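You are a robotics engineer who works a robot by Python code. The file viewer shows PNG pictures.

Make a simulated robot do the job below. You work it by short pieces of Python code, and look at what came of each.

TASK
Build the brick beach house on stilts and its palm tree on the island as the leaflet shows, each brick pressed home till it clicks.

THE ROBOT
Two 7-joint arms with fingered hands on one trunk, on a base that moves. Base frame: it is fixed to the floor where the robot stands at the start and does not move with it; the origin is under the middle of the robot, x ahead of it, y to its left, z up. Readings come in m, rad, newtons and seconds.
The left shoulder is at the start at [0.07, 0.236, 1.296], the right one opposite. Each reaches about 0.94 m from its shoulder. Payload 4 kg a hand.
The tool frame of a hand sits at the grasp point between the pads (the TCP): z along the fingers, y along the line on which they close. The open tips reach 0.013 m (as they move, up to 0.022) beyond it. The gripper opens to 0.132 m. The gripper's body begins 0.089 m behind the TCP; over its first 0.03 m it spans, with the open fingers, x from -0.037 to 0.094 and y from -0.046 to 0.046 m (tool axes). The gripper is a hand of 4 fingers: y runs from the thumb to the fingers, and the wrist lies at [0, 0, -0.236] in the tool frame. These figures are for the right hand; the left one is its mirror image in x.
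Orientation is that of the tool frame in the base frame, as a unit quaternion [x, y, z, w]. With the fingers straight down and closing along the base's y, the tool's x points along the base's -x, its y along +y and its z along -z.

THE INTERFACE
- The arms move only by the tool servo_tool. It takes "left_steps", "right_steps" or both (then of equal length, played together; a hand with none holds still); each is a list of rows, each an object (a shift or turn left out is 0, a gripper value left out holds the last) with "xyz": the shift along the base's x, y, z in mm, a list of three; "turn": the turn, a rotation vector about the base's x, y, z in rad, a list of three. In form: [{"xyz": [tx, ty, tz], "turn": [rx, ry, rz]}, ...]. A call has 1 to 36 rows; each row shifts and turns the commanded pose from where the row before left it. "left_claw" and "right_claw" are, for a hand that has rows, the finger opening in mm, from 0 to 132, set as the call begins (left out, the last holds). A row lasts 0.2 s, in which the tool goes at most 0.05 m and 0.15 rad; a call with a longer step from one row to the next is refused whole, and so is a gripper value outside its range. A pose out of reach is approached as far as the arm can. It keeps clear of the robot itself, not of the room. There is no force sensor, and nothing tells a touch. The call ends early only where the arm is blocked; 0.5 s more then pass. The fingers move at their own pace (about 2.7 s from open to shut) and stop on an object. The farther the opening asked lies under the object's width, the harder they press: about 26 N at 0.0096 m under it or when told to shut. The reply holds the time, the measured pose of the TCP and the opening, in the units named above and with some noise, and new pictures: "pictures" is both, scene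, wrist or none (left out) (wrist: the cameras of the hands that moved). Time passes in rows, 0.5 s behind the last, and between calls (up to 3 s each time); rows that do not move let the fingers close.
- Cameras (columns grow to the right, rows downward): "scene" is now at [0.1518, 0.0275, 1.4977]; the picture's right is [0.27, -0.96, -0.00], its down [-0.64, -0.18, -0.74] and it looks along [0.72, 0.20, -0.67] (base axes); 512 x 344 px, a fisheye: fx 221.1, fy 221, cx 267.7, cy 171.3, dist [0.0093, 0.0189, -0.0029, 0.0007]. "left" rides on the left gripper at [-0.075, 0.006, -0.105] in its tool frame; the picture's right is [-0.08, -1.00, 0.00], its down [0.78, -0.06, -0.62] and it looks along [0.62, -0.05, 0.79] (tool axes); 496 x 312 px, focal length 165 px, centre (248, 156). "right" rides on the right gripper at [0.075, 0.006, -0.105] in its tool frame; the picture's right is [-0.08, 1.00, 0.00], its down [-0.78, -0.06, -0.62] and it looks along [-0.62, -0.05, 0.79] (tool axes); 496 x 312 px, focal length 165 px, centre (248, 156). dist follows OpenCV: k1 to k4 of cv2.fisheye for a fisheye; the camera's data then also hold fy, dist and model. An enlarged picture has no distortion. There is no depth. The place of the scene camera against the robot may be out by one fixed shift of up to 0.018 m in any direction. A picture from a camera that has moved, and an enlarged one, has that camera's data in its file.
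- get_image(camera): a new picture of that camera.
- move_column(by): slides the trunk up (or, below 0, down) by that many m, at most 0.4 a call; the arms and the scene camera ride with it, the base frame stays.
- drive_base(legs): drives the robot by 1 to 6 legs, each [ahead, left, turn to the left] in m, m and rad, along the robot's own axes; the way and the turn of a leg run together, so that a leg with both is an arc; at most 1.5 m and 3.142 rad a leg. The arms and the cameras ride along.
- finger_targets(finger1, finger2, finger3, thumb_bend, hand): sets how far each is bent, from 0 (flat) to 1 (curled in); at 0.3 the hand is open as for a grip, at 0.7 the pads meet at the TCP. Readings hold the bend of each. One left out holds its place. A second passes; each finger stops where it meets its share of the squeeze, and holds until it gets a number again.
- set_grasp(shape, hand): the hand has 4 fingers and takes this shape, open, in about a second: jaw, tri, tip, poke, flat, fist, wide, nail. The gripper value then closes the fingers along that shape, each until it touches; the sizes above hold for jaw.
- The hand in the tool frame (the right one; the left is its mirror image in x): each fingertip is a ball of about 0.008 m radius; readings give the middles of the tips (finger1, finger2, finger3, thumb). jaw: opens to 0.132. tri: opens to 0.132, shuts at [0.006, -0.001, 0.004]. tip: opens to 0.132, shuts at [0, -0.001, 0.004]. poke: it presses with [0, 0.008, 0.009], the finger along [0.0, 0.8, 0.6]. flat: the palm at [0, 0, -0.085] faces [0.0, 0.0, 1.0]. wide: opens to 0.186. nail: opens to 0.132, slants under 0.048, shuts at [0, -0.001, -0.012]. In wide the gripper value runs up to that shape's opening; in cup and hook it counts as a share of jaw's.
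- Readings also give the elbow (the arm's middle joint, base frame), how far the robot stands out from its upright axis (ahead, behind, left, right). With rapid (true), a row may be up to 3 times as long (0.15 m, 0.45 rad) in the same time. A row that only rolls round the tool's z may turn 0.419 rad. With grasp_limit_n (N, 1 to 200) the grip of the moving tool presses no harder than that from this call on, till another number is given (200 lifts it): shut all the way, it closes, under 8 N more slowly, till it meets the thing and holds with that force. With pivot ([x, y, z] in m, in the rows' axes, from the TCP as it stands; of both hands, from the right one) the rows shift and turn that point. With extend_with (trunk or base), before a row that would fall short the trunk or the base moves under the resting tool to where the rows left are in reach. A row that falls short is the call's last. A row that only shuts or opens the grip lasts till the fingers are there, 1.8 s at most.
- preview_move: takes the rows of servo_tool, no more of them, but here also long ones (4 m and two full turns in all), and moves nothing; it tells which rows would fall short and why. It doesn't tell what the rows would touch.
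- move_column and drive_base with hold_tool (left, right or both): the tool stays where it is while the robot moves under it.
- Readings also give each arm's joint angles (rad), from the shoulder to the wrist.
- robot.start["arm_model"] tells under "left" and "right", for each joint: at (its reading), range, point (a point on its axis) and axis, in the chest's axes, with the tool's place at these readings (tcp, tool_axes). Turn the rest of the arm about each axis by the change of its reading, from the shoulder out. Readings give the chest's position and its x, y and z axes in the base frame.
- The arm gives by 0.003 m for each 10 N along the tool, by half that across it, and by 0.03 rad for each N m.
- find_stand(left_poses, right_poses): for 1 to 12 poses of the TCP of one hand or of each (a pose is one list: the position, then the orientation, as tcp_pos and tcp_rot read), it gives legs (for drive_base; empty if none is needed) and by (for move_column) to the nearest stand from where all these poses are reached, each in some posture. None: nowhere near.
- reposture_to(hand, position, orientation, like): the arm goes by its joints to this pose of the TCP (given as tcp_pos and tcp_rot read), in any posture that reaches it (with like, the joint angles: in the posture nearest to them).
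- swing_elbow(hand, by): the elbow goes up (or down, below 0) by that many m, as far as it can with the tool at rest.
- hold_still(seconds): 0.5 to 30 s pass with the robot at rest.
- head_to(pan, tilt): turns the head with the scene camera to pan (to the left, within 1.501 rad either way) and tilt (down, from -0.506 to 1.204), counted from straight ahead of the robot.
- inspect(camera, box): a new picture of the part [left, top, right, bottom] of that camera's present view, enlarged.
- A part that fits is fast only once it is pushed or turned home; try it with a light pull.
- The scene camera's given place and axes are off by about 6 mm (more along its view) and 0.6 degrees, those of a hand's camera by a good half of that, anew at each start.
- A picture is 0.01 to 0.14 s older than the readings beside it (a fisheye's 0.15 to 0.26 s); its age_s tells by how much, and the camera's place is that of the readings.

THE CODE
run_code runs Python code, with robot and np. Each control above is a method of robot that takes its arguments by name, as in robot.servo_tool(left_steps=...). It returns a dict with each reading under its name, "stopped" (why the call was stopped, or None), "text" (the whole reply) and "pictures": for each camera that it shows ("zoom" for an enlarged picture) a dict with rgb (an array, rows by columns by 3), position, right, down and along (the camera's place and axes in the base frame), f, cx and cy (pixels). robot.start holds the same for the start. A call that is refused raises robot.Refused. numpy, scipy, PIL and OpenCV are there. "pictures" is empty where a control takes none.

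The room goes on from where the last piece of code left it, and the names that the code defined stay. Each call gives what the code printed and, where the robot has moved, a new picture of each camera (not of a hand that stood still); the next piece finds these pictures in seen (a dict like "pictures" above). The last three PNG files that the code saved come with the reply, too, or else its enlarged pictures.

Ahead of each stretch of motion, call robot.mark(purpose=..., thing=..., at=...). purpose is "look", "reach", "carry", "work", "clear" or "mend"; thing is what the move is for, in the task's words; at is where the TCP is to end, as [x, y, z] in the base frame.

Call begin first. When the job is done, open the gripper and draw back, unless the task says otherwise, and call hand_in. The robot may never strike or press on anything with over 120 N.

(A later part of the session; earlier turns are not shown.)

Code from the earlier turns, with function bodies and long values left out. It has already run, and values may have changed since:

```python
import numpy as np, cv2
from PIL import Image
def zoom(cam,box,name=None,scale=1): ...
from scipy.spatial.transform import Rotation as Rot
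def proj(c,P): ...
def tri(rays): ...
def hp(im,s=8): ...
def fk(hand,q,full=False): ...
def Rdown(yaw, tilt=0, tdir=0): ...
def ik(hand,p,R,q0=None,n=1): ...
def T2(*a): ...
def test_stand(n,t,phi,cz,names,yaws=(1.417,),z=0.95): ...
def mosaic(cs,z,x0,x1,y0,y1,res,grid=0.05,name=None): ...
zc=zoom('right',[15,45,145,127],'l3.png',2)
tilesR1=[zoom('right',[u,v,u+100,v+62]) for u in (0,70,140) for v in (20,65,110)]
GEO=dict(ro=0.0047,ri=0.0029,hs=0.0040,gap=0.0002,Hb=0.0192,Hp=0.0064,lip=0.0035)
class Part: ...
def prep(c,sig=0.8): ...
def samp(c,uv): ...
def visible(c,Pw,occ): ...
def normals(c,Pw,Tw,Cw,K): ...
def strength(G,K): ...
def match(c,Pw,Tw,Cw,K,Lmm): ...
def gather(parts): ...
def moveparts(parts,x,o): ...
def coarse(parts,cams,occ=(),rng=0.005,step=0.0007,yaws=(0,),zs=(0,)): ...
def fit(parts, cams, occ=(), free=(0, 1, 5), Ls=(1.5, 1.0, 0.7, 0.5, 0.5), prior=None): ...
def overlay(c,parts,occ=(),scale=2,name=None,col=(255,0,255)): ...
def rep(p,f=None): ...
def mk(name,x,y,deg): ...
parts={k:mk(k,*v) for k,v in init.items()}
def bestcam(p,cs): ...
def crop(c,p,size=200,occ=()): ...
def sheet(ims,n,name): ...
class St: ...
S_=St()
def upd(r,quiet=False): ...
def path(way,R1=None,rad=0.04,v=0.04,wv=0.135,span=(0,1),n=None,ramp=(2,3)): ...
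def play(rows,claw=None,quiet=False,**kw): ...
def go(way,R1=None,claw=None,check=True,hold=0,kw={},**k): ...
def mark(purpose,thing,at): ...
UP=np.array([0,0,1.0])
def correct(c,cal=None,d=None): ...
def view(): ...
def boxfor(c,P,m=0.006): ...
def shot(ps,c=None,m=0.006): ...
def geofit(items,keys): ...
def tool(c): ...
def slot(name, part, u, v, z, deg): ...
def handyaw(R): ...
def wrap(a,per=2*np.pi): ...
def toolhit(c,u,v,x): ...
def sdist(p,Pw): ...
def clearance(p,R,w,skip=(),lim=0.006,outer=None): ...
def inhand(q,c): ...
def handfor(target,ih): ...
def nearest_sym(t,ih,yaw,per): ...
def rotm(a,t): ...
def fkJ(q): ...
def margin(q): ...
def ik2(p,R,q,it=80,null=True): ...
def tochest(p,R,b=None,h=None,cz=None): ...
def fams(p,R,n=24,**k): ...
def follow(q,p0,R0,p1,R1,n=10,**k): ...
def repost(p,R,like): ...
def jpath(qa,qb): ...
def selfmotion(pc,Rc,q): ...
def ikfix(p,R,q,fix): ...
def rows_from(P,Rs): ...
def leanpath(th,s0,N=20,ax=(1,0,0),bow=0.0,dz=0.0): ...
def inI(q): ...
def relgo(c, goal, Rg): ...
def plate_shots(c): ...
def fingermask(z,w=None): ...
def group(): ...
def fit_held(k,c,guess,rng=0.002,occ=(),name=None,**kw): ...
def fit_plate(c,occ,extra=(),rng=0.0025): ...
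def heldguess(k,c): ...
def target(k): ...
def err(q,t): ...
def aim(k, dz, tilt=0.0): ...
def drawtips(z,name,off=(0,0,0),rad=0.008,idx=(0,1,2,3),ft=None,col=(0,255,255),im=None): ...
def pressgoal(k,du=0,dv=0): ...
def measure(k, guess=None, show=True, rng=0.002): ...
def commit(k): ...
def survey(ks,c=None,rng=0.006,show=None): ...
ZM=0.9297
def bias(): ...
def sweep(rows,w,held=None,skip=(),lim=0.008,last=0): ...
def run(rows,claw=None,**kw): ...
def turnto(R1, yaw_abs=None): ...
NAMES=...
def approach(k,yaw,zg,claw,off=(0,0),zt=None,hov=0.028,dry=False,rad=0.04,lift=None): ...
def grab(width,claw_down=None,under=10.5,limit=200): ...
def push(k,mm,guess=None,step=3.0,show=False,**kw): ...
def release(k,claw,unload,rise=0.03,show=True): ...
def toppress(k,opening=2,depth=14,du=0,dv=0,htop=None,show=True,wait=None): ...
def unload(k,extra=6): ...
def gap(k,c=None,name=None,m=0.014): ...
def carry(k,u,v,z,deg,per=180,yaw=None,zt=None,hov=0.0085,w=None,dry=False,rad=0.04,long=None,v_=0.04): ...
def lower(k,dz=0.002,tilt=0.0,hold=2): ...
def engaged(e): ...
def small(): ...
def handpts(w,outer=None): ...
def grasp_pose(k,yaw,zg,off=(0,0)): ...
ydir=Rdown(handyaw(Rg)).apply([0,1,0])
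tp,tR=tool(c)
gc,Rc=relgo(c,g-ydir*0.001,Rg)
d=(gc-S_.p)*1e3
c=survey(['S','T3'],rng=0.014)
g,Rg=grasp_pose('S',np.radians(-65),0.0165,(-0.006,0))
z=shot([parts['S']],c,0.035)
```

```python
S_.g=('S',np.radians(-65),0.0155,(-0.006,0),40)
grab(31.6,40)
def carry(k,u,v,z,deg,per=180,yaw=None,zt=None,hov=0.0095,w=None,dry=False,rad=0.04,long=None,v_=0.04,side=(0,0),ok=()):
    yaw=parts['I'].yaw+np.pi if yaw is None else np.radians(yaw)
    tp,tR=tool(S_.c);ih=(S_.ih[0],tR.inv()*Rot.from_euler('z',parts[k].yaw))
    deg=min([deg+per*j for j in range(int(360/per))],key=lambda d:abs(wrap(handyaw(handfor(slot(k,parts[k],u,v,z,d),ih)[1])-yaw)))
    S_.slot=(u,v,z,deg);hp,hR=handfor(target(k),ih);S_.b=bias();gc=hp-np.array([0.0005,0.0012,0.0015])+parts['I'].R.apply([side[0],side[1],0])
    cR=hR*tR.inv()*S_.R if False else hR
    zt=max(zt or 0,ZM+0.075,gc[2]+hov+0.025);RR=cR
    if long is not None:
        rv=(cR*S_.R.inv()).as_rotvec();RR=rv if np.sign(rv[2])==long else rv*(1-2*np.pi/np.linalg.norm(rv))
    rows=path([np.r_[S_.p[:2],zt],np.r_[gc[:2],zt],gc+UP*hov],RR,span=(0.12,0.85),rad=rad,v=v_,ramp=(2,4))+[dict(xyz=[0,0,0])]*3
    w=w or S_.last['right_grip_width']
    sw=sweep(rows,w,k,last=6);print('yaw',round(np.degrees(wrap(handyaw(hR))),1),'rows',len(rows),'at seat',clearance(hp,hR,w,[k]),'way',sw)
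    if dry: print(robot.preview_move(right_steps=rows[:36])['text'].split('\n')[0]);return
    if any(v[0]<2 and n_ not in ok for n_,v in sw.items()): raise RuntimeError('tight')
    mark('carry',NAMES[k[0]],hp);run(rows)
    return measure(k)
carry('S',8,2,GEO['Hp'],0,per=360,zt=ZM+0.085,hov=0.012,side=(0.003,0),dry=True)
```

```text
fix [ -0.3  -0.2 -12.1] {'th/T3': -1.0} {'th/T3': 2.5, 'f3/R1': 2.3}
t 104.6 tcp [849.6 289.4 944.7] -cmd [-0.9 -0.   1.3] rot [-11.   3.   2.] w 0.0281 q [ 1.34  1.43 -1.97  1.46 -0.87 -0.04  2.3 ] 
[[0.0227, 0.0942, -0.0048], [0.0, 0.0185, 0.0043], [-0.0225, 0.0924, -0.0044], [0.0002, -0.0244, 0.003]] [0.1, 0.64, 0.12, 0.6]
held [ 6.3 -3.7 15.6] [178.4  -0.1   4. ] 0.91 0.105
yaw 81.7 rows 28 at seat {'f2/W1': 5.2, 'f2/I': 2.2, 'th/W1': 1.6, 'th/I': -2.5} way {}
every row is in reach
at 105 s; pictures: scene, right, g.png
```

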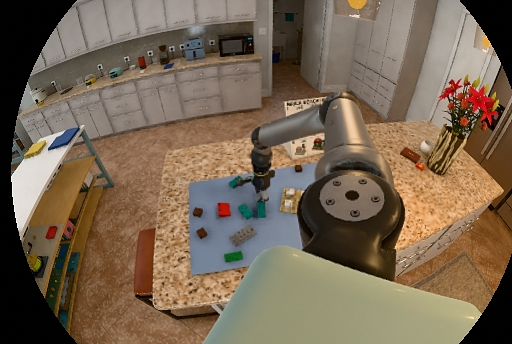

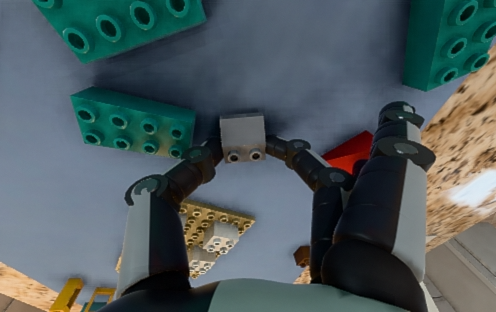

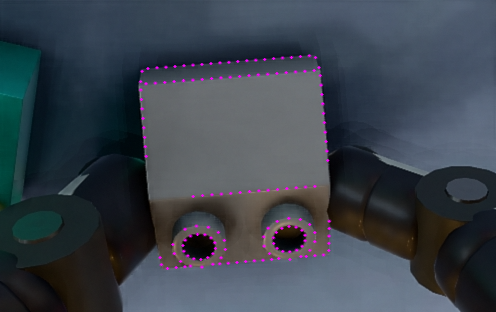

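```python
import re
_src=None
def carry(k,u,v,z,deg,per=180,yaw=None,zt=None,hov=0.0095,w=None,dry=False,rad=0.04,long=None,v_=0.04,side=(0,0),ok=(),true=False):
    yaw=parts['I'].yaw+np.pi if yaw is None else np.radians(yaw)
    tp,tR=tool(S_.c);ih=S_.ih if true else (S_.ih[0],tR.inv()*Rot.from_euler('z',parts[k].yaw))
    deg=min([deg+per*j for j in range(int(360/per))],key=lambda d:abs(wrap(handyaw(handfor(slot(k,parts[k],u,v,z,d),ih)[1])-yaw)))
    S_.slot=(u,v,z,deg);hp,hR=handfor(target(k),ih);S_.b=bias();gc=hp-np.array([0.0005,0.0012,0.0015])+parts['I'].R.apply([side[0],side[1],0])
    zt=max(zt or 0,ZM+0.075,gc[2]+hov+0.025);RR=hR
    if long is not None:
        rv=(hR*S_.R.inv()).as_rotvec();RR=rv if np.sign(rv[2])==long else rv*(1-2*np.pi/np.linalg.norm(rv))
    rows=path([np.r_[S_.p[:2],zt],np.r_[gc[:2],zt],gc+UP*hov],RR,span=(0.12,0.85),rad=rad,v=v_,ramp=(2,4))+[dict(xyz=[0,0,0])]*3
    w=w or S_.last['right_grip_width']
    sw=sweep(rows,w,k,last=6);print('yaw',round(np.degrees(wrap(handyaw(hR))),1),'rows',len(rows),'at seat',clearance(hp,hR,w,[k]),'way',sw)
    if dry: print(robot.preview_move(right_steps=rows[:36])['text'].split('\n')[0]);return
    if any(v[0]<2 and n_ not in ok for n_,v in sw.items()): raise RuntimeError('tight')
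    mark('carry',NAMES[k[0]],hp);run(rows)
    return measure(k)
carry('S',8,2,GEO['Hp'],0,per=360,zt=ZM+0.085,hov=0.011,side=(0.003,0),true=True);
```

```text
yaw 81.7 rows 28 at seat {'f2/W1': 5.5, 'f2/I': 1.5, 'th/W1': 1.5, 'th/I': -1.8} way {}
t 110.3 tcp [780.4  75.9 963.9] -cmd [0.3 1.2 1.1] rot [ 7. -1. -5.] w 0.0281 q [ 1.24  1.89 -2.    1.65 -0.85  0.11 -0.55] 
S off u,v,z [ 6.29 -0.7  12.79] deg [0.26 1.35 1.52] | fit 0.87 0.098 | plate [822.5 101.5 930. ] [-100.98    0.03   -0.01] 0.87 | hand [ 6.6 -3.4 14.9]
at 110 s; pictures: scene, right, m.png
```

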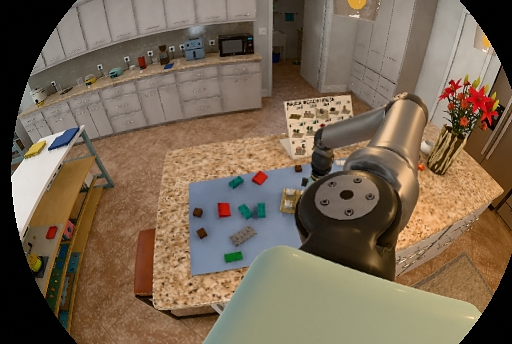

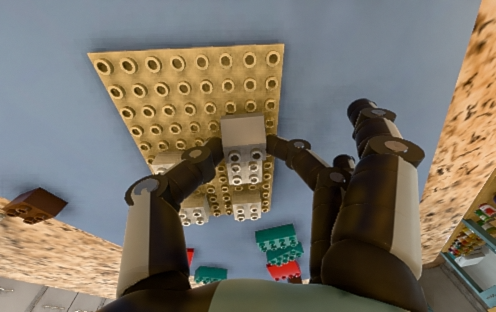

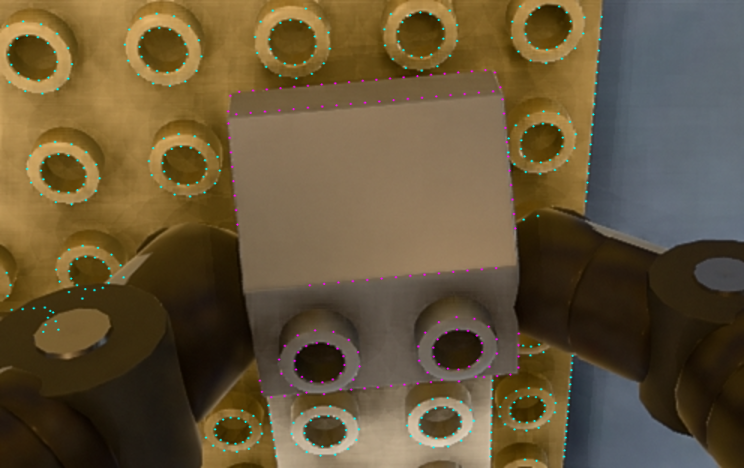

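```python
def adjust(k,dz,tilt=0.0,side=(0,0),hold=3):
    gc,Rc=aim(k,dz,tilt);gc=gc+parts['I'].R.apply([side[0],side[1],0])
    play(path([gc],Rc,v=0.004,ramp=(0,1))+[dict(xyz=[0,0,0])]*hold);return measure(k,show=False)
e=adjust('S',0.0075,1.0,(0.0005,0))
if np.abs(e[0][:2]).max()<1.8:
    e=lower('S')
small()
```

```text
t 111.6 tcp [782.4  82.4 960. ] -cmd [0.2 1.7 2.6] rot [ 7.  3. -1.] w 0.0281 q [ 1.24  1.85 -2.    1.63 -0.87  0.11 -0.51] 
S off u,v,z [ 1.01 -1.31  7.92] deg [-0.36 -0.21  0.34] | fit 0.87 0.11 | plate [821.1 101.9 930.6] [-100.94    0.01    0.01] 0.93 | hand [ 6.5 -3.4 15.1]
t 113.1 tcp [783.1  83.2 956.2] -cmd [-0.6  1.8  4.8] rot [ 7. -1. -4.] w 0.0282 q [ 1.23  1.84 -2.01  1.62 -0.85  0.12 -0.5 ] 
S off u,v,z [ 0.11 -0.22  3.68] deg [-0.02 -0.28 -0.24] | fit 0.86 0.107 | plate [821.4 101.6 930.3] [-101.02   -0.02    0.03] 0.92 | hand [ 6.5 -3.3 15. ]
at 113 s; pictures: scene, right, m.png
```

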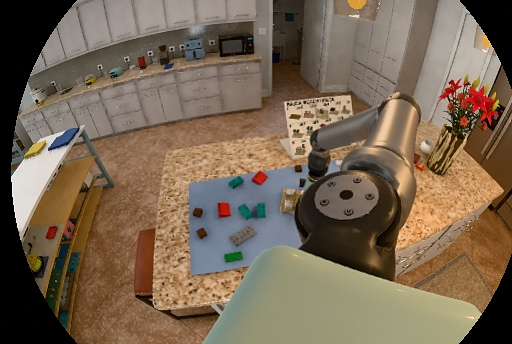

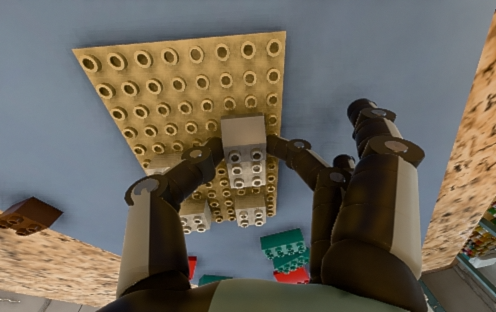

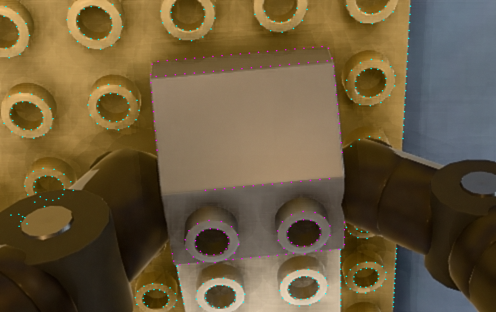

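```python
e=push('S',9);small()
```

```text
t 114.2 tcp [785.9  82.2 952.8] -cmd [ 2.2  0.8 10.4] rot [  6. -15.  -8.] w 0.0291 q [ 1.23  1.83 -2.02  1.61 -0.83  0.11 -0.49] 
[[0.0231, 0.0776, 0.004], [-0.0004, 0.0199, 0.0051], [-0.0231, 0.077, 0.0031], [0.0004, -0.0224, 0.0028]] [0.27, 0.63, 0.27, 0.6]
S off u,v,z [-0.3   0.07  3.11] deg [ 2.08 -0.08 -0.49] | fit 0.84 0.116 | plate [822.2 100.9 929.8] [-101.03   -0.03    0.05] 0.91 | hand [ 6.4 -2.2 14.2]
at 114 s; pictures: scene, m.png
```

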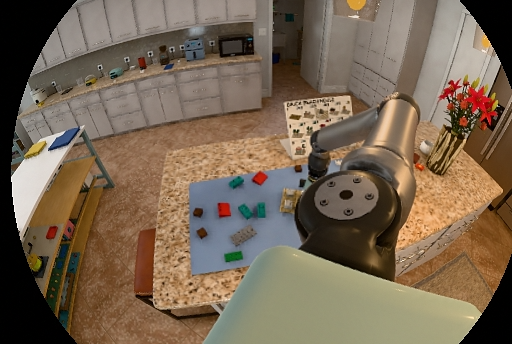

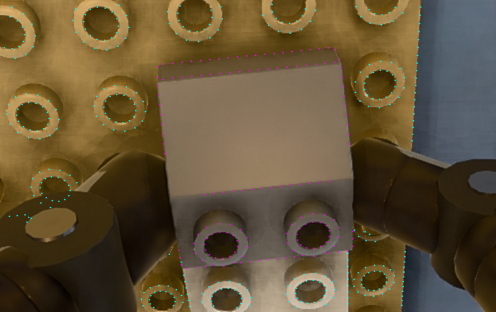

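```python
e=release('S',42,9,0.027)
```

```text
t 117.3 tcp [782.7  84.2 981.1] -cmd [-1.   2.8  2.7] rot [ 8.  2. -6.] w 0.0431 q [ 1.22  1.88 -1.92  1.66 -0.93  0.11 -0.5 ] 
S off u,v,z [-0.19 -0.13  3.6 ] deg [2.66 0.94 0.05] | fit 0.86 0.075 | plate [821.3 102.  930.8] [-101.     -0.01   -0.04] 0.91 | hand [ 7.  -6.4 39.8]
at 117 s; pictures: scene, right, m.png
```

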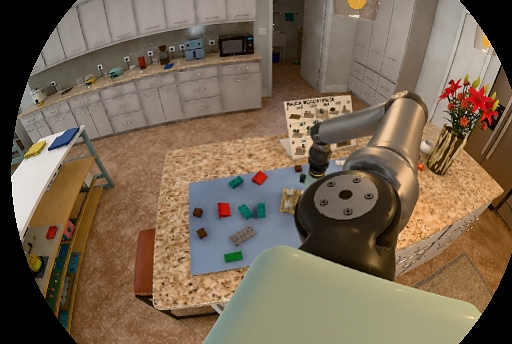

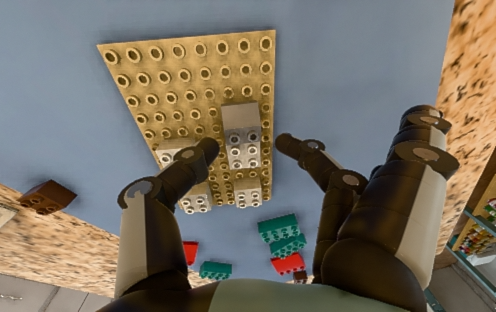

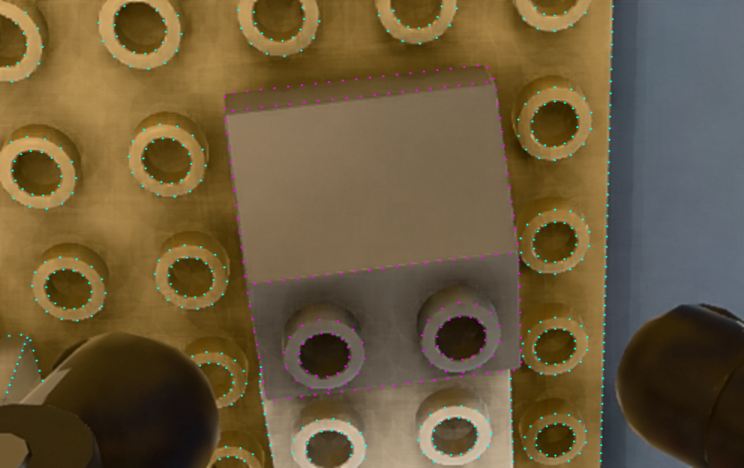

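```python
S_.tau=0.0
def toppress(k,opening=2,depth=12,du=0,dv=0,htop=None,show=False,wait=None,yaw=None,step=4,lean=0.0):
    t=target(k);I=parts['I'];tp,tR=tool(S_.c);Rn=Rdown(I.yaw+np.pi if yaw is None else yaw)*Rot.from_rotvec([-lean,0,0]);rv=(Rn*tR.inv()).as_rotvec()
    if np.linalg.norm(rv)<0.015: rv*=0
    goal=t.p+I.R.apply([du,dv,(t.H if htop is None else htop)+0.0135])+Rn.apply([0,0.001,0]);d=(goal-tp)*1e3
    mark('work',NAMES[k[0]],goal)
    n=wait or max(2,int(np.ceil(abs(S_.last['right_grip_width']*1e3-opening)/49/0.2))-1,int(np.ceil(np.hypot(*d[:2])/15)),int(np.ceil(np.linalg.norm(rv)/0.13)));m=int(np.ceil(depth/step))
    dz=-d[2];pre=max(0,dz-12)
    rows=[dict(xyz=[d[0]/n,d[1]/n,-pre/n],turn=list(map(float,rv/n)))]*n+[dict(xyz=[0,0,-(dz-pre)/3])]*3+[dict(xyz=[0,0,-depth/m])]*m+[dict(xyz=[0,0,0])]
    r=play(rows,claw=opening,grasp_limit_n=200);print(r['right_fingertips'],r['right_bend']);S_.depth=depth
    return measure(k,'on',show=show)
e=toppress('S',opening=2,depth=9,du=-0.0015,show=True);gap('S');
```

```text
t 119.9 tcp [790.   75.2 965.1] -cmd [5.1 0.3 6.7] rot [  7. -14.  -2.] w 0.0075 q [ 1.24  1.91 -2.    1.7  -0.81  0.   -0.49] 
[[0.0235, 0.0921, -0.0039], [-0.0006, 0.0036, 0.0006], [-0.023, 0.0916, -0.0026], [-0.0003, -0.0084, 0.0016]] [0.12, 0.74, 0.12, 0.69]
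S off u,v,z [0.21 0.38 0.59] deg [ 1.61 -1.73 -1.07] | fit 0.9 0.081 | plate [820.2 101.2 929.5] [-100.92   -0.08   -0.04] 0.82 | hand [-0.2  4.5 27.9]
S gap 0.96 | with lean 0.45 [ 0.11 -0.95] corners [0.16 0.22 0.69 0.75] inl 0.9 n 70
at 120 s; pictures: scene, right, m.png
```

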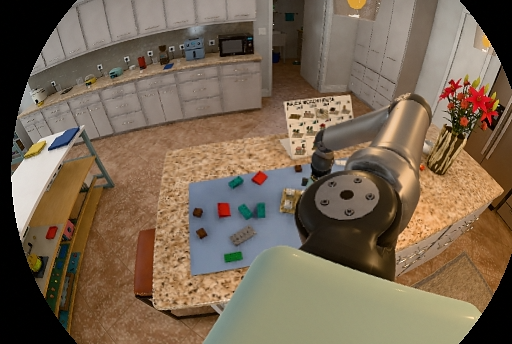

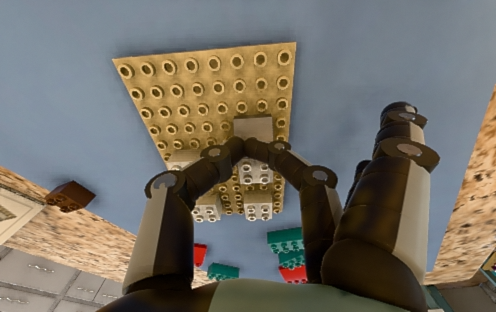

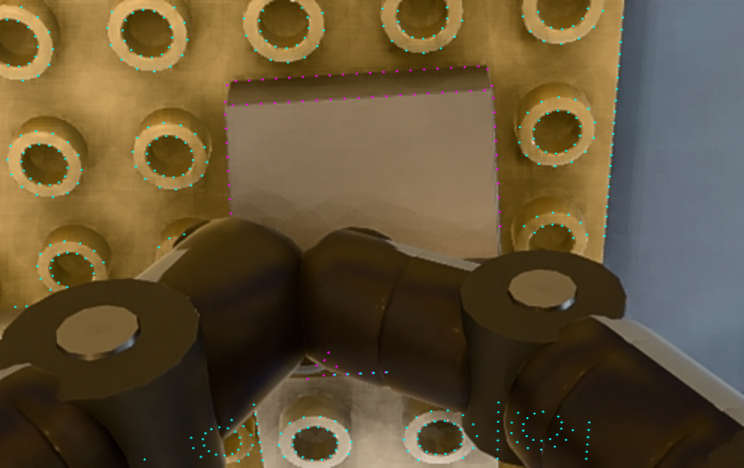

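```python
e=push('S',8,'on',show=True);gap('S');S_.depth=17
```

```text
t 121.1 tcp [787.2  74.1 965.7] -cmd [ 2.3 -0.8 15.3] rot [  3. -25.  -4.] w 0.0055 q [ 1.24  1.91 -2.01  1.7  -0.8  -0.   -0.48] 
[[0.022, 0.0911, -0.0022], [-0.0004, 0.0009, 0.0009], [-0.0223, 0.0893, -0.0035], [0.0, -0.0102, 0.0004]] [0.13, 0.74, 0.15, 0.68]
S off u,v,z [0.17 0.38 0.03] deg [ 1.49 -2.66 -1.09] | fit 0.97 0.062 | plate [820.5 102.3 929.3] [-101.06   -0.02    0.01] 0.81 | hand [-0.1  4.1 27.5]
S gap 0.97 | with lean 0.42 [-0.03 -0.98] corners [0.16 0.14 0.7  0.68] inl 0.88 n 68
at 121 s; pictures: scene, m.png
```

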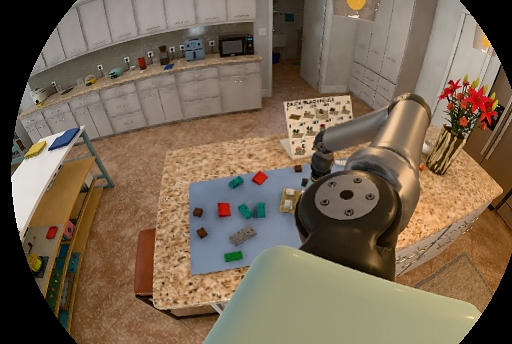

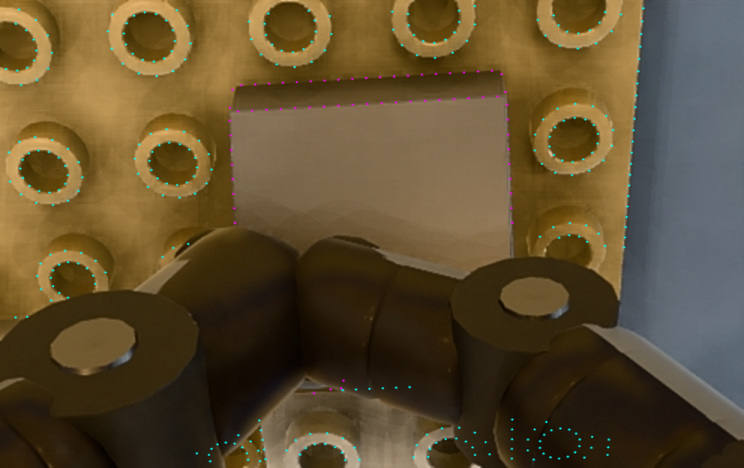

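```python
def backoff(k,claw,rise=0.018):
    unload(k,2);play([dict(xyz=[0,0,rise*1e3*x]) for x in (0.4,0.4,0.2)],claw=claw)
backoff('S',62)
measure('S','seat');gap('S');gap('W4');gap('W1');
```

```text
t 124.6 tcp [784.   75.5 989.7] -cmd [-0.9  0.6  2.3] rot [ 8. -3.  1.] w 0.0614 q [ 1.23  1.97 -1.9   1.76 -0.91  0.01 -0.49] 
S off u,v,z [-1.05  0.09 -0.04] deg [ 0.16  2.98 -0.06] | fit 0.99 0.099 | plate [819.8 102.6 930.2] [-101.39    0.02    0.03] 0.89 | hand [-1.3  2.3 53. ]
S gap -0.02 | with lean 0.78 [-0.02  1.26] corners [1.14 1.13 0.44 0.43] inl 0.89 n 178
W4 gap 0.09 | with lean 0.06 [-0.03 -0.07] corners [0.08 0.09 0.04 0.05] inl 0.95 n 213
W1 gap 0.06 | with lean 0.07 [0.03 0.03] corners [0.05 0.07 0.07 0.09] inl 0.84 n 223
at 125 s; pictures: scene, right, left, m.png
```

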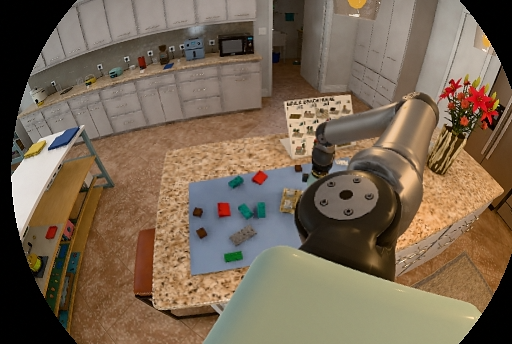

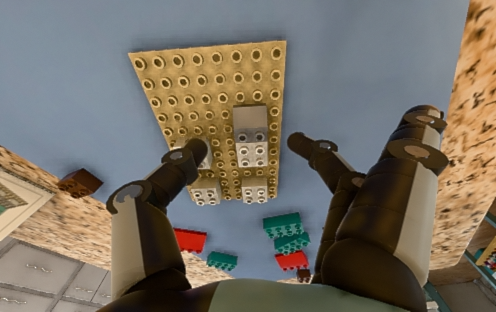

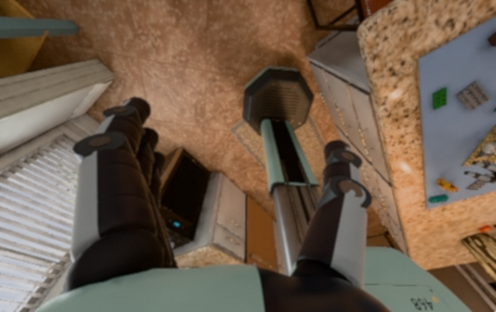

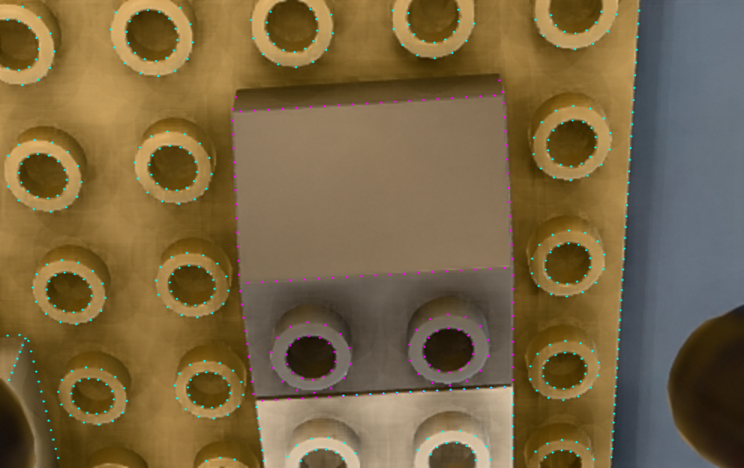

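```python
c=view();t=target('S');z=fingermask(shot([t],c,0.008))
So=mk('S',0.8495,0.2937,114.7);So.p[2]=0.9325
cS=bestcam(So,tilesR1)[0];cS=zc
for lip in (0.0064,0.007,0.0075,0.008):
    GEO['lip']=lip;a=So.copy();fa=fit([a],[cS],free=(0,1,5),occ=[mk('T3',0.7884,0.2813,6.9)]);b=t.copy();fb=fit([b],[z],group(),free=(2,3,4),Ls=(0.8,0.5,0.4));b2=t.copy();fb2=fit([b2],[z],group(),free=range(6),Ls=(0.8,0.5,0.4))
    print(lip,'mat',fa['inl'],fa['rms'],'| seated',fb['inl'],fb['rms'],err(b,t),'|',fb2['inl'],fb2['rms'],err(b2,t))
GEO['lip']=0.0075;overlay(z,[t],group(),name='l1.png');
```

```text
0.0064 mat 0.52 0.163 | seated 0.9 0.105 (array([-0.0003,  0.0004,  0.8164]), array([-0.0366,  1.4431, -0.0005])) | 0.99 0.096 (array([-1.1005,  0.0979, -0.0323]), array([ 0.1906,  3.2136, -0.0678]))
0.007 mat 0.57 0.143 | seated 0.97 0.116 (array([-0.0003,  0.0004,  0.8306]), array([-0.0372,  1.3928, -0.0003])) | 0.99 0.079 (array([-0.6994,  0.0249,  0.3706]), array([ 0.0598,  2.7471, -0.1289]))
0.0075 mat 0.57 0.145 | seated 0.99 0.105 (array([-0.0002,  0.0003,  0.7264]), array([-0.0571,  1.224 , -0.0005])) | 0.98 0.094 (array([-0.2473, -0.0534,  0.4415]), array([-0.1936,  1.6026, -0.1177]))
0.008 mat 0.44 0.152 | seated 0.98 0.113 (array([-0.0002,  0.0003,  0.6519]), array([-0.0749,  1.2899, -0.0007])) | 0.94 0.089 (array([-0.1212, -0.0919,  0.3313]), array([-0.3157,  1.2195, -0.1364]))
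at 125 s; pictures: l1.png
```

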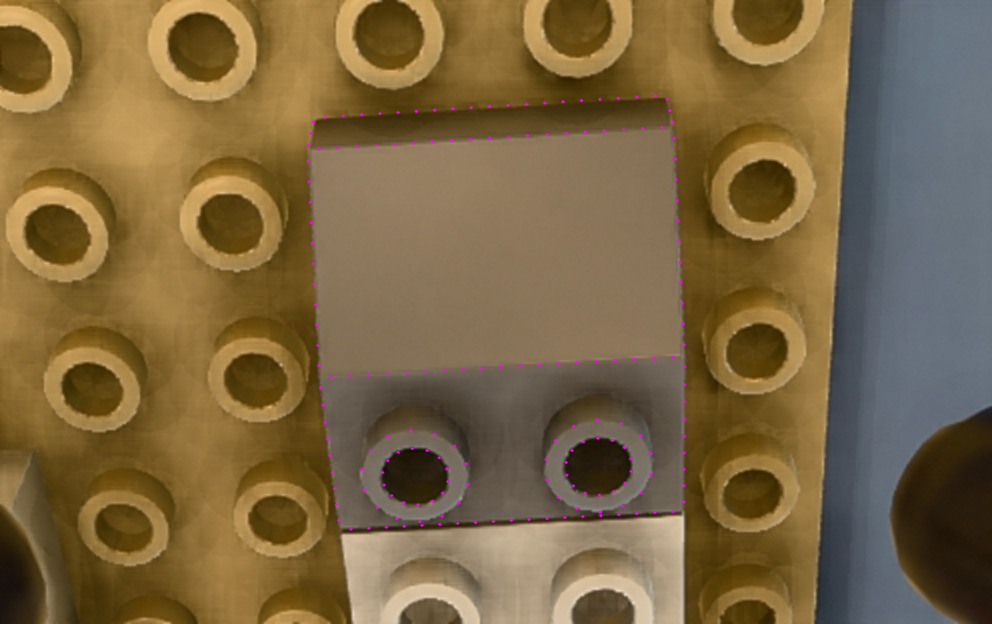

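```python
commit('S');GEO['lip']=0.0074
approach('D1',153,0.012,112,off=(0,0),zt=ZM+0.08)
print(S_.last['right_fingertips'])
gap('S',name='l2.png');
```

```text
yaw -206.7 rows 14 at grasp {} way {}
t 127.8 tcp [ 855.2 -126.6  971.2] -cmd [1.4 1.6 2.9] rot [ 5.  5. -3.] w 0.1117 q [ 1.01  1.86 -2.22  1.14 -0.44  0.55 -1.98] 
D1 [ 851.38 -125.48  930.4 ] ypr deg [-116.62    0.      0.  ] {'n': 741, 'inl': np.float64(0.99), 'rms': 0.077, 'sd': array([0.06, 0.04, 0.12, 1.04])}
[[0.0226, 0.1035, -0.0124], [-0.0004, 0.0636, 0.0057], [-0.0227, 0.1004, -0.0107], [0.0001, -0.0652, 0.0029]]
numpy/_core/fromnumeric.py:3860: RuntimeWarning: Mean of empty slice.
  return _methods._mean(a, axis=axis, dtype=dtype,
numpy/_core/_methods.py:144: RuntimeWarning: invalid value encountered in scalar divide
  ret = ret.dtype.type(ret / rcount)
Traceback (most recent call last):
  File "code81", line 5, in <module>
    gap('S',name='l2.png');
    ~~~^^^^^^^^^^^^^^^^^^^
  File "code59", line 4, in gap
    z=fingermask(shot([t],c,m));zp=fingermask(plate_shots(c));Gc=[g.copy() for g in G]
                                              ~~~~~~~~~~~^^^
  File "code40", line 5, in plate_shots
    return correct(zoom('right',boxfor(c,Pw[ok],0.002)))
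                                ~~~~~~^^^^^^^^^^^^^^^^
  File "code20", line 12, in boxfor
    u=proj(c,P);mm=m*c['f']/np.median((P-c['position'])@c['along']);a=u.min(0)-mm;b=u.max(0)+mm
                                                                      ~~~~~^^^
ValueError: zero-size array to reduction operation minimum which has no identity
at 128 s; pictures: scene, right, l1.png
```

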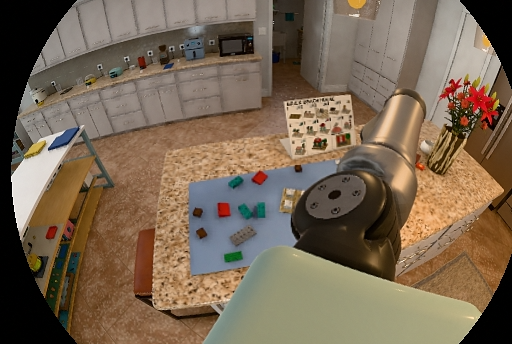

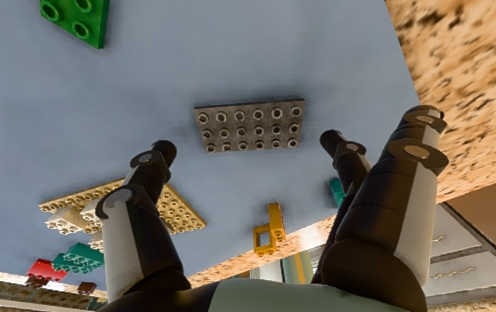

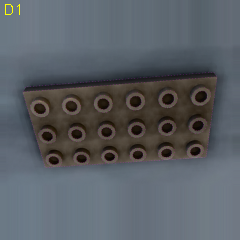

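```python
def plate_shots(c):
    I=parts['I'];Pw=gather([I])[0];tp,_=tool(c)
    u=proj(c,Pw);ok=(u[:,0]>0)&(u[:,0]<496)&(u[:,1]>0)&(u[:,1]<280);d=np.linalg.norm((Pw-tp)[:,:2],axis=1)
    ok2=ok&(d<0.11)&(u[:,1]<230)
    return correct(zoom('right',boxfor(c,Pw[ok2 if ok2.sum()>300 else ok],0.002)))
def grab(width,claw_down=None,under=10.5,limit=200,tol=0.0016):
    k,yaw,zg,off,claw=S_.g;g,Rg=grasp_pose(k,yaw,zg,off);gc,Rc=relgo(S_.c,g,Rg);cd=claw_down or claw
    print('fix',np.round((gc-S_.p)*1e3,1),clearance(g,Rg,cd*1e-3,[k],outer=0),clearance(g,Rg,width*1e-3,[k],outer=1))
    play(path([np.r_[gc[:2],gc[2]+0.6*(S_.p[2]-gc[2])],gc],Rc,v=0.012,span=(0,0.5),rad=0.006,ramp=(1,2)),cd,quiet=True)
    c=survey([k],rng=0.003);g,Rg=grasp_pose(k,yaw,zg,off);tp,tR=tool(c);d=tR.inv().apply(g-tp);print('left',np.round(d*1e3,1))
    first=[]
    if abs(d[0])>tol or d[2]>0.0022: first=[dict(xyz=list((g-tp)*1e3))]
    if first: play(first,quiet=True)
    r=play([dict(xyz=[0,0,0])],claw=max(0,width-under),grasp_limit_n=limit);print(r['right_fingertips'],r['right_bend'])
    c=view();q,f,z=fit_held(k,c,parts[k],0.003,occ=[o for n_,o in parts.items() if n_!=k and np.linalg.norm(o.p-g)<0.12]);parts[k].p=q.p;parts[k].R=q.R;S_.ih=inhand(q,c);S_.c=c
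    print('held',np.round(S_.ih[0]*1e3,1),np.round(np.degrees((Rdown(0)*S_.ih[1]).as_euler('ZYX')),1),f['inl'],f['rms']);overlay(z,[q],scale=1,name='g.png')
S_.g=('D1',np.radians(153),0.0105,(0,-0.008),110)
grab(95.6,108,under=7)
```

```text
fix [-10.4   2.1 -29.7] {} {}
D1 [ 852.54 -125.32  929.96] ypr deg [-116.72    0.      0.  ] {'n': 734, 'inl': np.float64(0.99), 'rms': 0.082, 'sd': array([0.05, 0.04, 0.1 , 1.07])}
left [ 0.6 -0.2  1.3]
t 129.9 tcp [ 844.1 -125.6  941.2] -cmd [0.6 0.4 2.6] rot [ 5.  8. -3.] w 0.1019 q [ 1.08  1.81 -2.39  1.13 -0.32  0.53 -1.9 ] 
[[0.0227, 0.0987, -0.009], [-0.0002, 0.0605, 0.0049], [-0.0233, 0.102, -0.0116], [-0.0003, -0.061, 0.0035]] [0.04, 0.39, 0.01, 0.39]
held [ 8.4 -2.8 11.5] [90.1  0.   0.2] 0.99 0.083
at 130 s; pictures: scene, right, g.png
```

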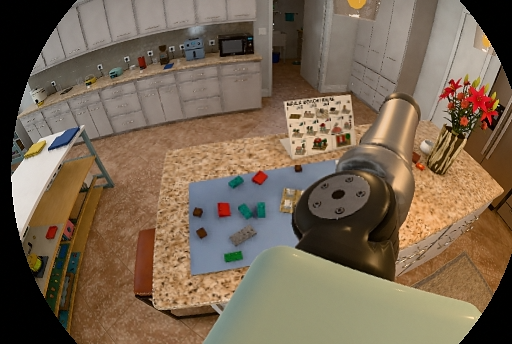

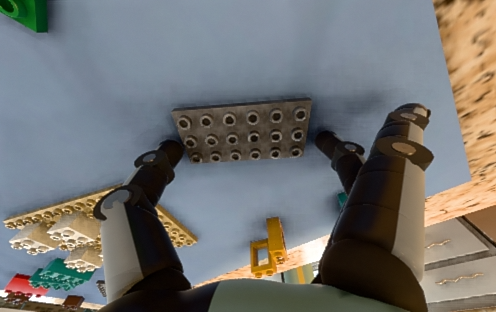

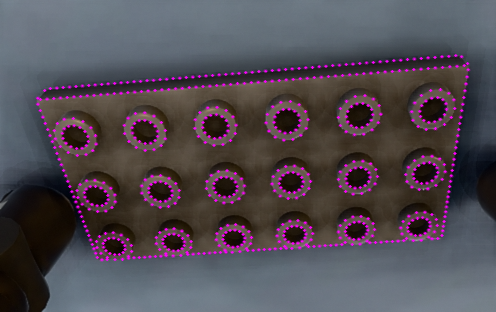

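```python
def heldcheck(k,rng=0.003,guess=None):
    c=view();g=guess or heldguess(k,c);q,f,z=fit_held(k,c,g,rng,occ=[o for n_,o in parts.items() if n_!=k and np.linalg.norm(o.p-g.p)<0.12]);parts[k].p=q.p;parts[k].R=q.R;S_.ih=inhand(q,c);S_.c=c
    print('held',np.round(S_.ih[0]*1e3,1),np.round(np.degrees((Rdown(0)*S_.ih[1]).as_euler('ZYX')),1),f['inl'],f['rms'],'z',round(q.p[2],4));overlay(z,[q],scale=1,name='g.png')
r=play([dict(xyz=[0,0,1.0]),dict(xyz=[0,0,0]),dict(xyz=[0,0,0])],claw=84);print(r['right_fingertips'],r['right_bend'])
heldcheck('D1',guess=parts['D1'])
```

```text
t 130.7 tcp [ 843.4 -126.9  942. ] -cmd [-0.1 -0.9  2.4] rot [ 2.  6. -3.] w 0.0991 q [ 1.08  1.81 -2.38  1.14 -0.33  0.52 -1.91] 
[[0.0227, 0.0987, -0.009], [-0.0002, 0.057, 0.0052], [-0.0233, 0.102, -0.0116], [-0.0008, -0.0606, 0.0043]] [0.04, 0.4, 0.01, 0.39]
held [ 8.6 -4.2 11.9] [90.1  0.2  0.1] 0.99 0.083 z 0.9302
at 131 s; pictures: scene, g.png
```

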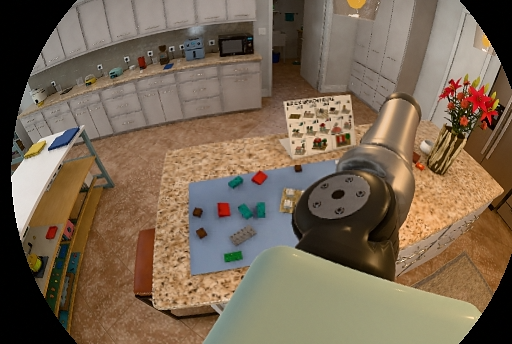

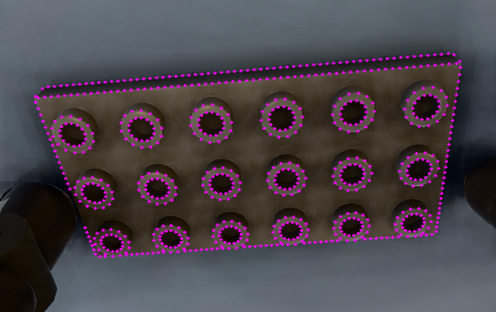

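```python
r=play([dict(xyz=[0,0,1.5]),dict(xyz=[0,0,0]),dict(xyz=[0,0,0]),dict(xyz=[0,0,0])],claw=83);print(r['right_fingertips'],r['right_bend'])
heldcheck('D1',guess=parts['D1'],rng=0.004)
z=correct(zoom('right',[140,80,350,212],'l1.png',1.5))
```

```text
t 132.0 tcp [ 843.4 -124.   945.9] -cmd [-0.1  2.   4.8] rot [ 7.  1. -3.] w 0.0717 q [ 1.07  1.82 -2.35  1.15 -0.34  0.52 -1.92] 
[[0.0231, 0.0887, -0.0013], [-0.0006, 0.0421, 0.005], [-0.0227, 0.0861, 0.0001], [-0.0002, -0.0485, 0.0034]] [0.14, 0.5, 0.19, 0.47]
held [ 9.  -3.  16.7] [89.6 -0.3 -0.1] 0.97 0.079 z 0.9308
at 132 s; pictures: scene, right, g.png, l1.png
```

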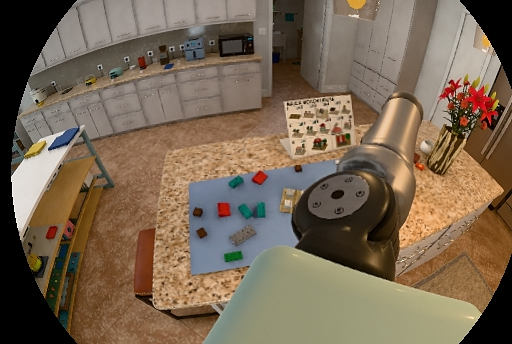

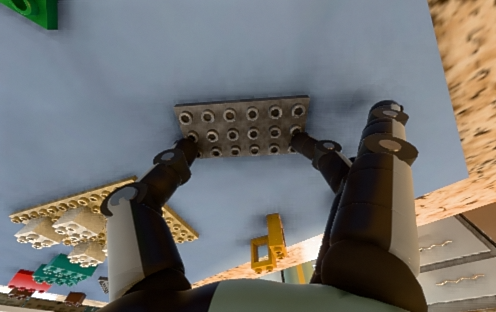

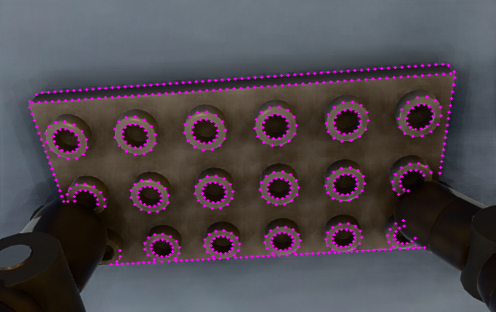

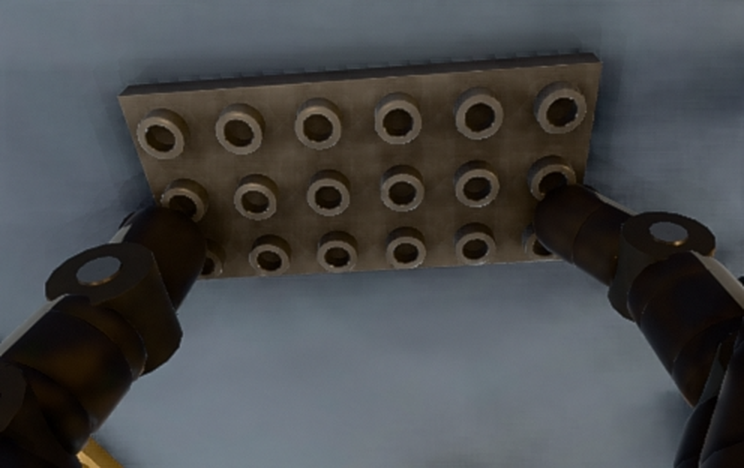

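```python
r=play([dict(xyz=[0,0,4]),dict(xyz=[0,0,4]),dict(xyz=[0,0,2])]);print(r['right_fingertips'],r['right_bend'])
heldcheck('D1',rng=0.004)
r=robot.hold_still(seconds=1.5);upd(r);print(r['right_fingertips'],r['right_bend'])
heldcheck('D1',rng=0.004)
```

```text
t 133.1 tcp [ 843.3 -124.5  952.2] -cmd [-0.2  1.5  1.1] rot [ 6.  5. -3.] w 0.0832 q [ 1.04  1.84 -2.31  1.16 -0.37  0.52 -1.93] 
[[0.0234, 0.0976, -0.0066], [0.0, 0.0485, 0.0068], [-0.0228, 0.1027, -0.0119], [0.0002, -0.0506, 0.0039]] [0.06, 0.45, 0.02, 0.45]
held [ 8.4 -3.6 21.9] [89.6  0.1  0. ] 0.98 0.08 z 0.9299
t 134.6 tcp [ 843.5 -124.4  951.9] -cmd [0.  1.6 0.8] rot [ 6.  5. -3.] w 0.084 q [ 1.04  1.84 -2.31  1.16 -0.37  0.52 -1.93] 
[[0.0229, 0.1022, -0.0122], [0.0, 0.0485, 0.0068], [-0.0228, 0.1027, -0.0119], [0.0002, -0.0506, 0.0039]] [0.02, 0.45, 0.01, 0.45]
held [ 8.3 -3.5 21.6] [89.5  0.1  0.1] 0.98 0.082 z 0.93
at 135 s; pictures: scene, right, g.png
```

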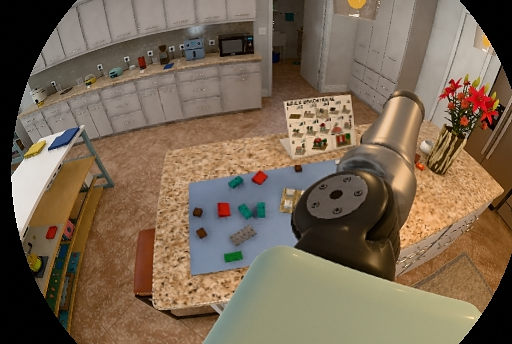

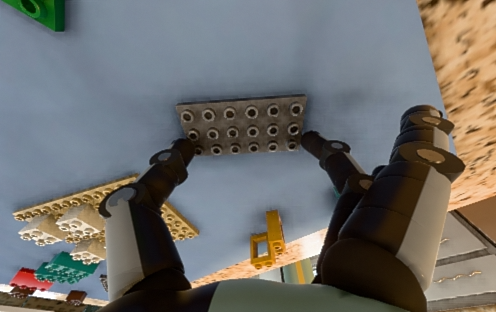

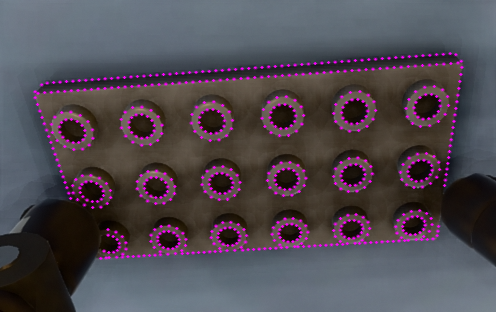

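```python
S_.tau=np.radians(1.2);k='D1'
parts[k].R=Rot.from_euler('z',parts[k].yaw)
g,Rg=grasp_pose(k,np.radians(153),0.0148,(0,-0.008));gc,Rc=relgo(S_.c,g,Rg);d=(gc-S_.p)*1e3;print(d)
mark('mend',NAMES['D'],g)
rv=(Rc*S_.R.inv()).as_rotvec()
r=play([dict(xyz=[d[0]/2,d[1]/2,0],turn=list(rv/2))]*2+[dict(xyz=[0,0,d[2]/2])]*2,claw=104);print(r['right_fingertips'])
heldcheck(k,guess=parts[k])
r=play([dict(xyz=[0,0,0])],claw=80,grasp_limit_n=5);print(r['right_fingertips'],r['right_bend'])
heldcheck(k,guess=parts[k])
```

```text
[ 1.3656  2.2611 -6.8328]
t 135.6 tcp [ 844.9 -122.3  946.3] -cmd [0.1 1.5 2. ] rot [ 8.  2. -6.] w 0.1026 q [ 1.04  1.82 -2.31  1.16 -0.37  0.5  -1.91] 
[[0.0229, 0.1022, -0.0122], [-0.0004, 0.0601, 0.0056], [-0.0228, 0.1027, -0.0119], [-0.0001, -0.0618, 0.0036]]
held [ 8.9 -1.1 16.2] [90.1  0.9 -0.2] 0.99 0.074 z 0.931
t 137.3 tcp [ 844.6 -124.7  947.1] -cmd [-0.2 -0.9  2.8] rot [ 8.  2. -3.] w 0.0779 q [ 1.04  1.82 -2.31  1.16 -0.37  0.5  -1.91] 
[[0.0229, 0.0902, -0.0039], [-0.0002, 0.0447, 0.0047], [-0.0227, 0.09, -0.0026], [-0.0007, -0.051, 0.0042]] [0.14, 0.47, 0.14, 0.46]
held [ 8.7 -2.  17.5] [90.1  1.  -0.3] 0.98 0.077 z 0.9296
at 137 s; pictures: scene, right, g.png
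```

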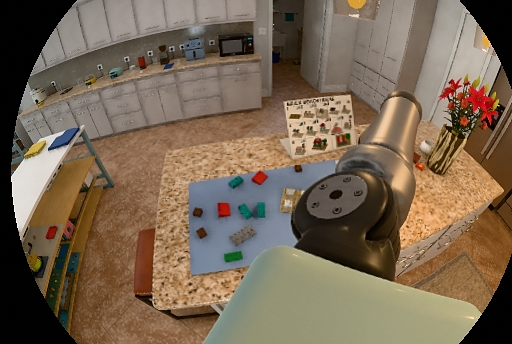

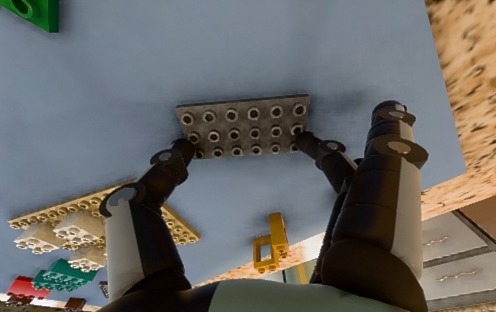

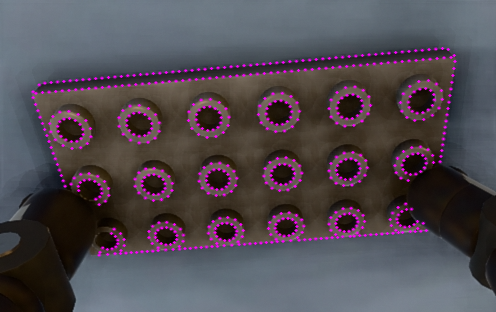

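```python
mark('mend',NAMES['D'],parts['D1'].p+UP*0.03)
play([dict(xyz=[0,0,6]),dict(xyz=[0,0,10])],claw=100,grasp_limit_n=200,quiet=True)
r=robot.set_grasp(shape='nail',hand='right');upd(r);print(r['right_fingertips'],r['right_bend'])
S_.tau=0.0;k='D1';parts[k].R=Rot.from_euler('z',parts[k].yaw)
g,Rg=grasp_pose(k,np.radians(63),0.012,(0,0));S_.b=bias();print(clearance(g,Rg,0.056,[k],outer=2))
r=run(path([g-S_.b*0.6+UP*0.024],Rg),claw=56);print(r['right_fingertips'],r['right_bend'])
S_.c=survey([k]);z=correct(zoom('right',[150,85,350,211]));drawtips(z,'l1.png',idx=(1,3));
```

```text
t 139.1 tcp [ 845.5 -122.   962.6] -cmd [0.7 1.8 2.3] rot [ 8.  4. -3.] w 0.1312 q [ 1.02  1.87 -2.22  1.19 -0.46  0.49 -1.97] 
[[0.023, 0.1016, -0.0107], [-0.0002, 0.0737, 0.0058], [-0.023, 0.1013, -0.0113], [-0.001, -0.073, 0.0042]] [0.02, 0.3, 0.02, 0.31]
{}
t 142.4 tcp [ 852.9 -124.6  966.3] -cmd [2.1 0.  2. ] rot [-0. -0.  1.] w 0.0554 q [ 1.46  1.95 -2.3   1.08 -0.81  0.39 -0.7 ] 
[[0.0236, 0.1031, -0.0116], [-0.0003, 0.0358, -0.0057], [-0.023, 0.1013, -0.0113], [-0.0001, -0.0377, -0.0072]] [0.01, 0.55, 0.02, 0.42]
D1 [ 851.71 -125.31  929.14] ypr deg [-117.19    0.      0.  ] {'n': 710, 'inl': np.float64(0.97), 'rms': 0.078, 'sd': array([0.04, 0.05, 0.12, 1.05])}
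at 142 s; pictures: scene, right, l1.png
```

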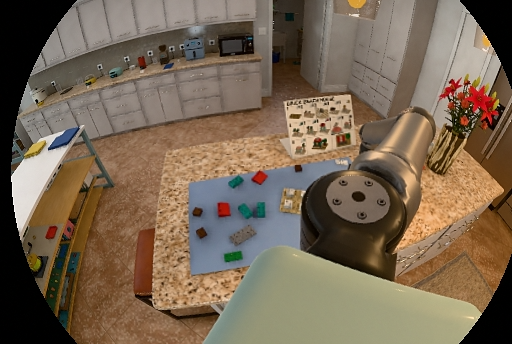

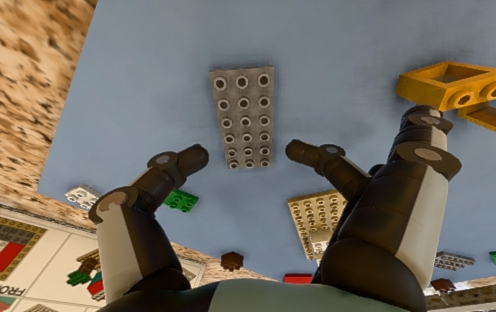

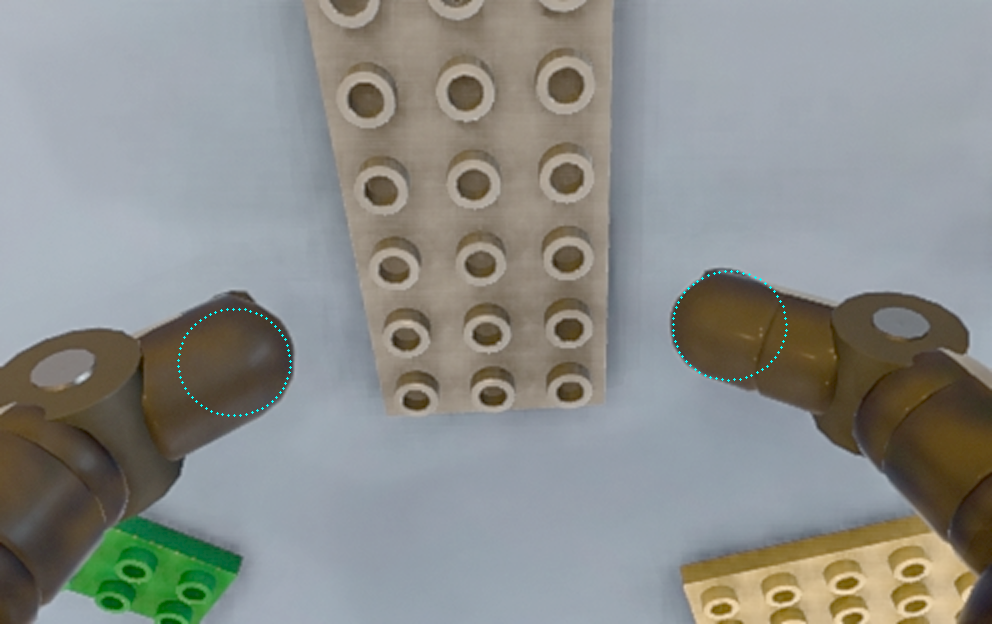

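```python
za_=correct(zoom('right',[160,130,243,182]));zb_=correct(zoom('right',[270,125,353,177]))
a=drawtips(za_,'l1.png',idx=(3,),rad=0.009);b=drawtips(zb_,'l2.png',idx=(1,))
```

```text
at 142 s; pictures: l1.png, l2.png
```

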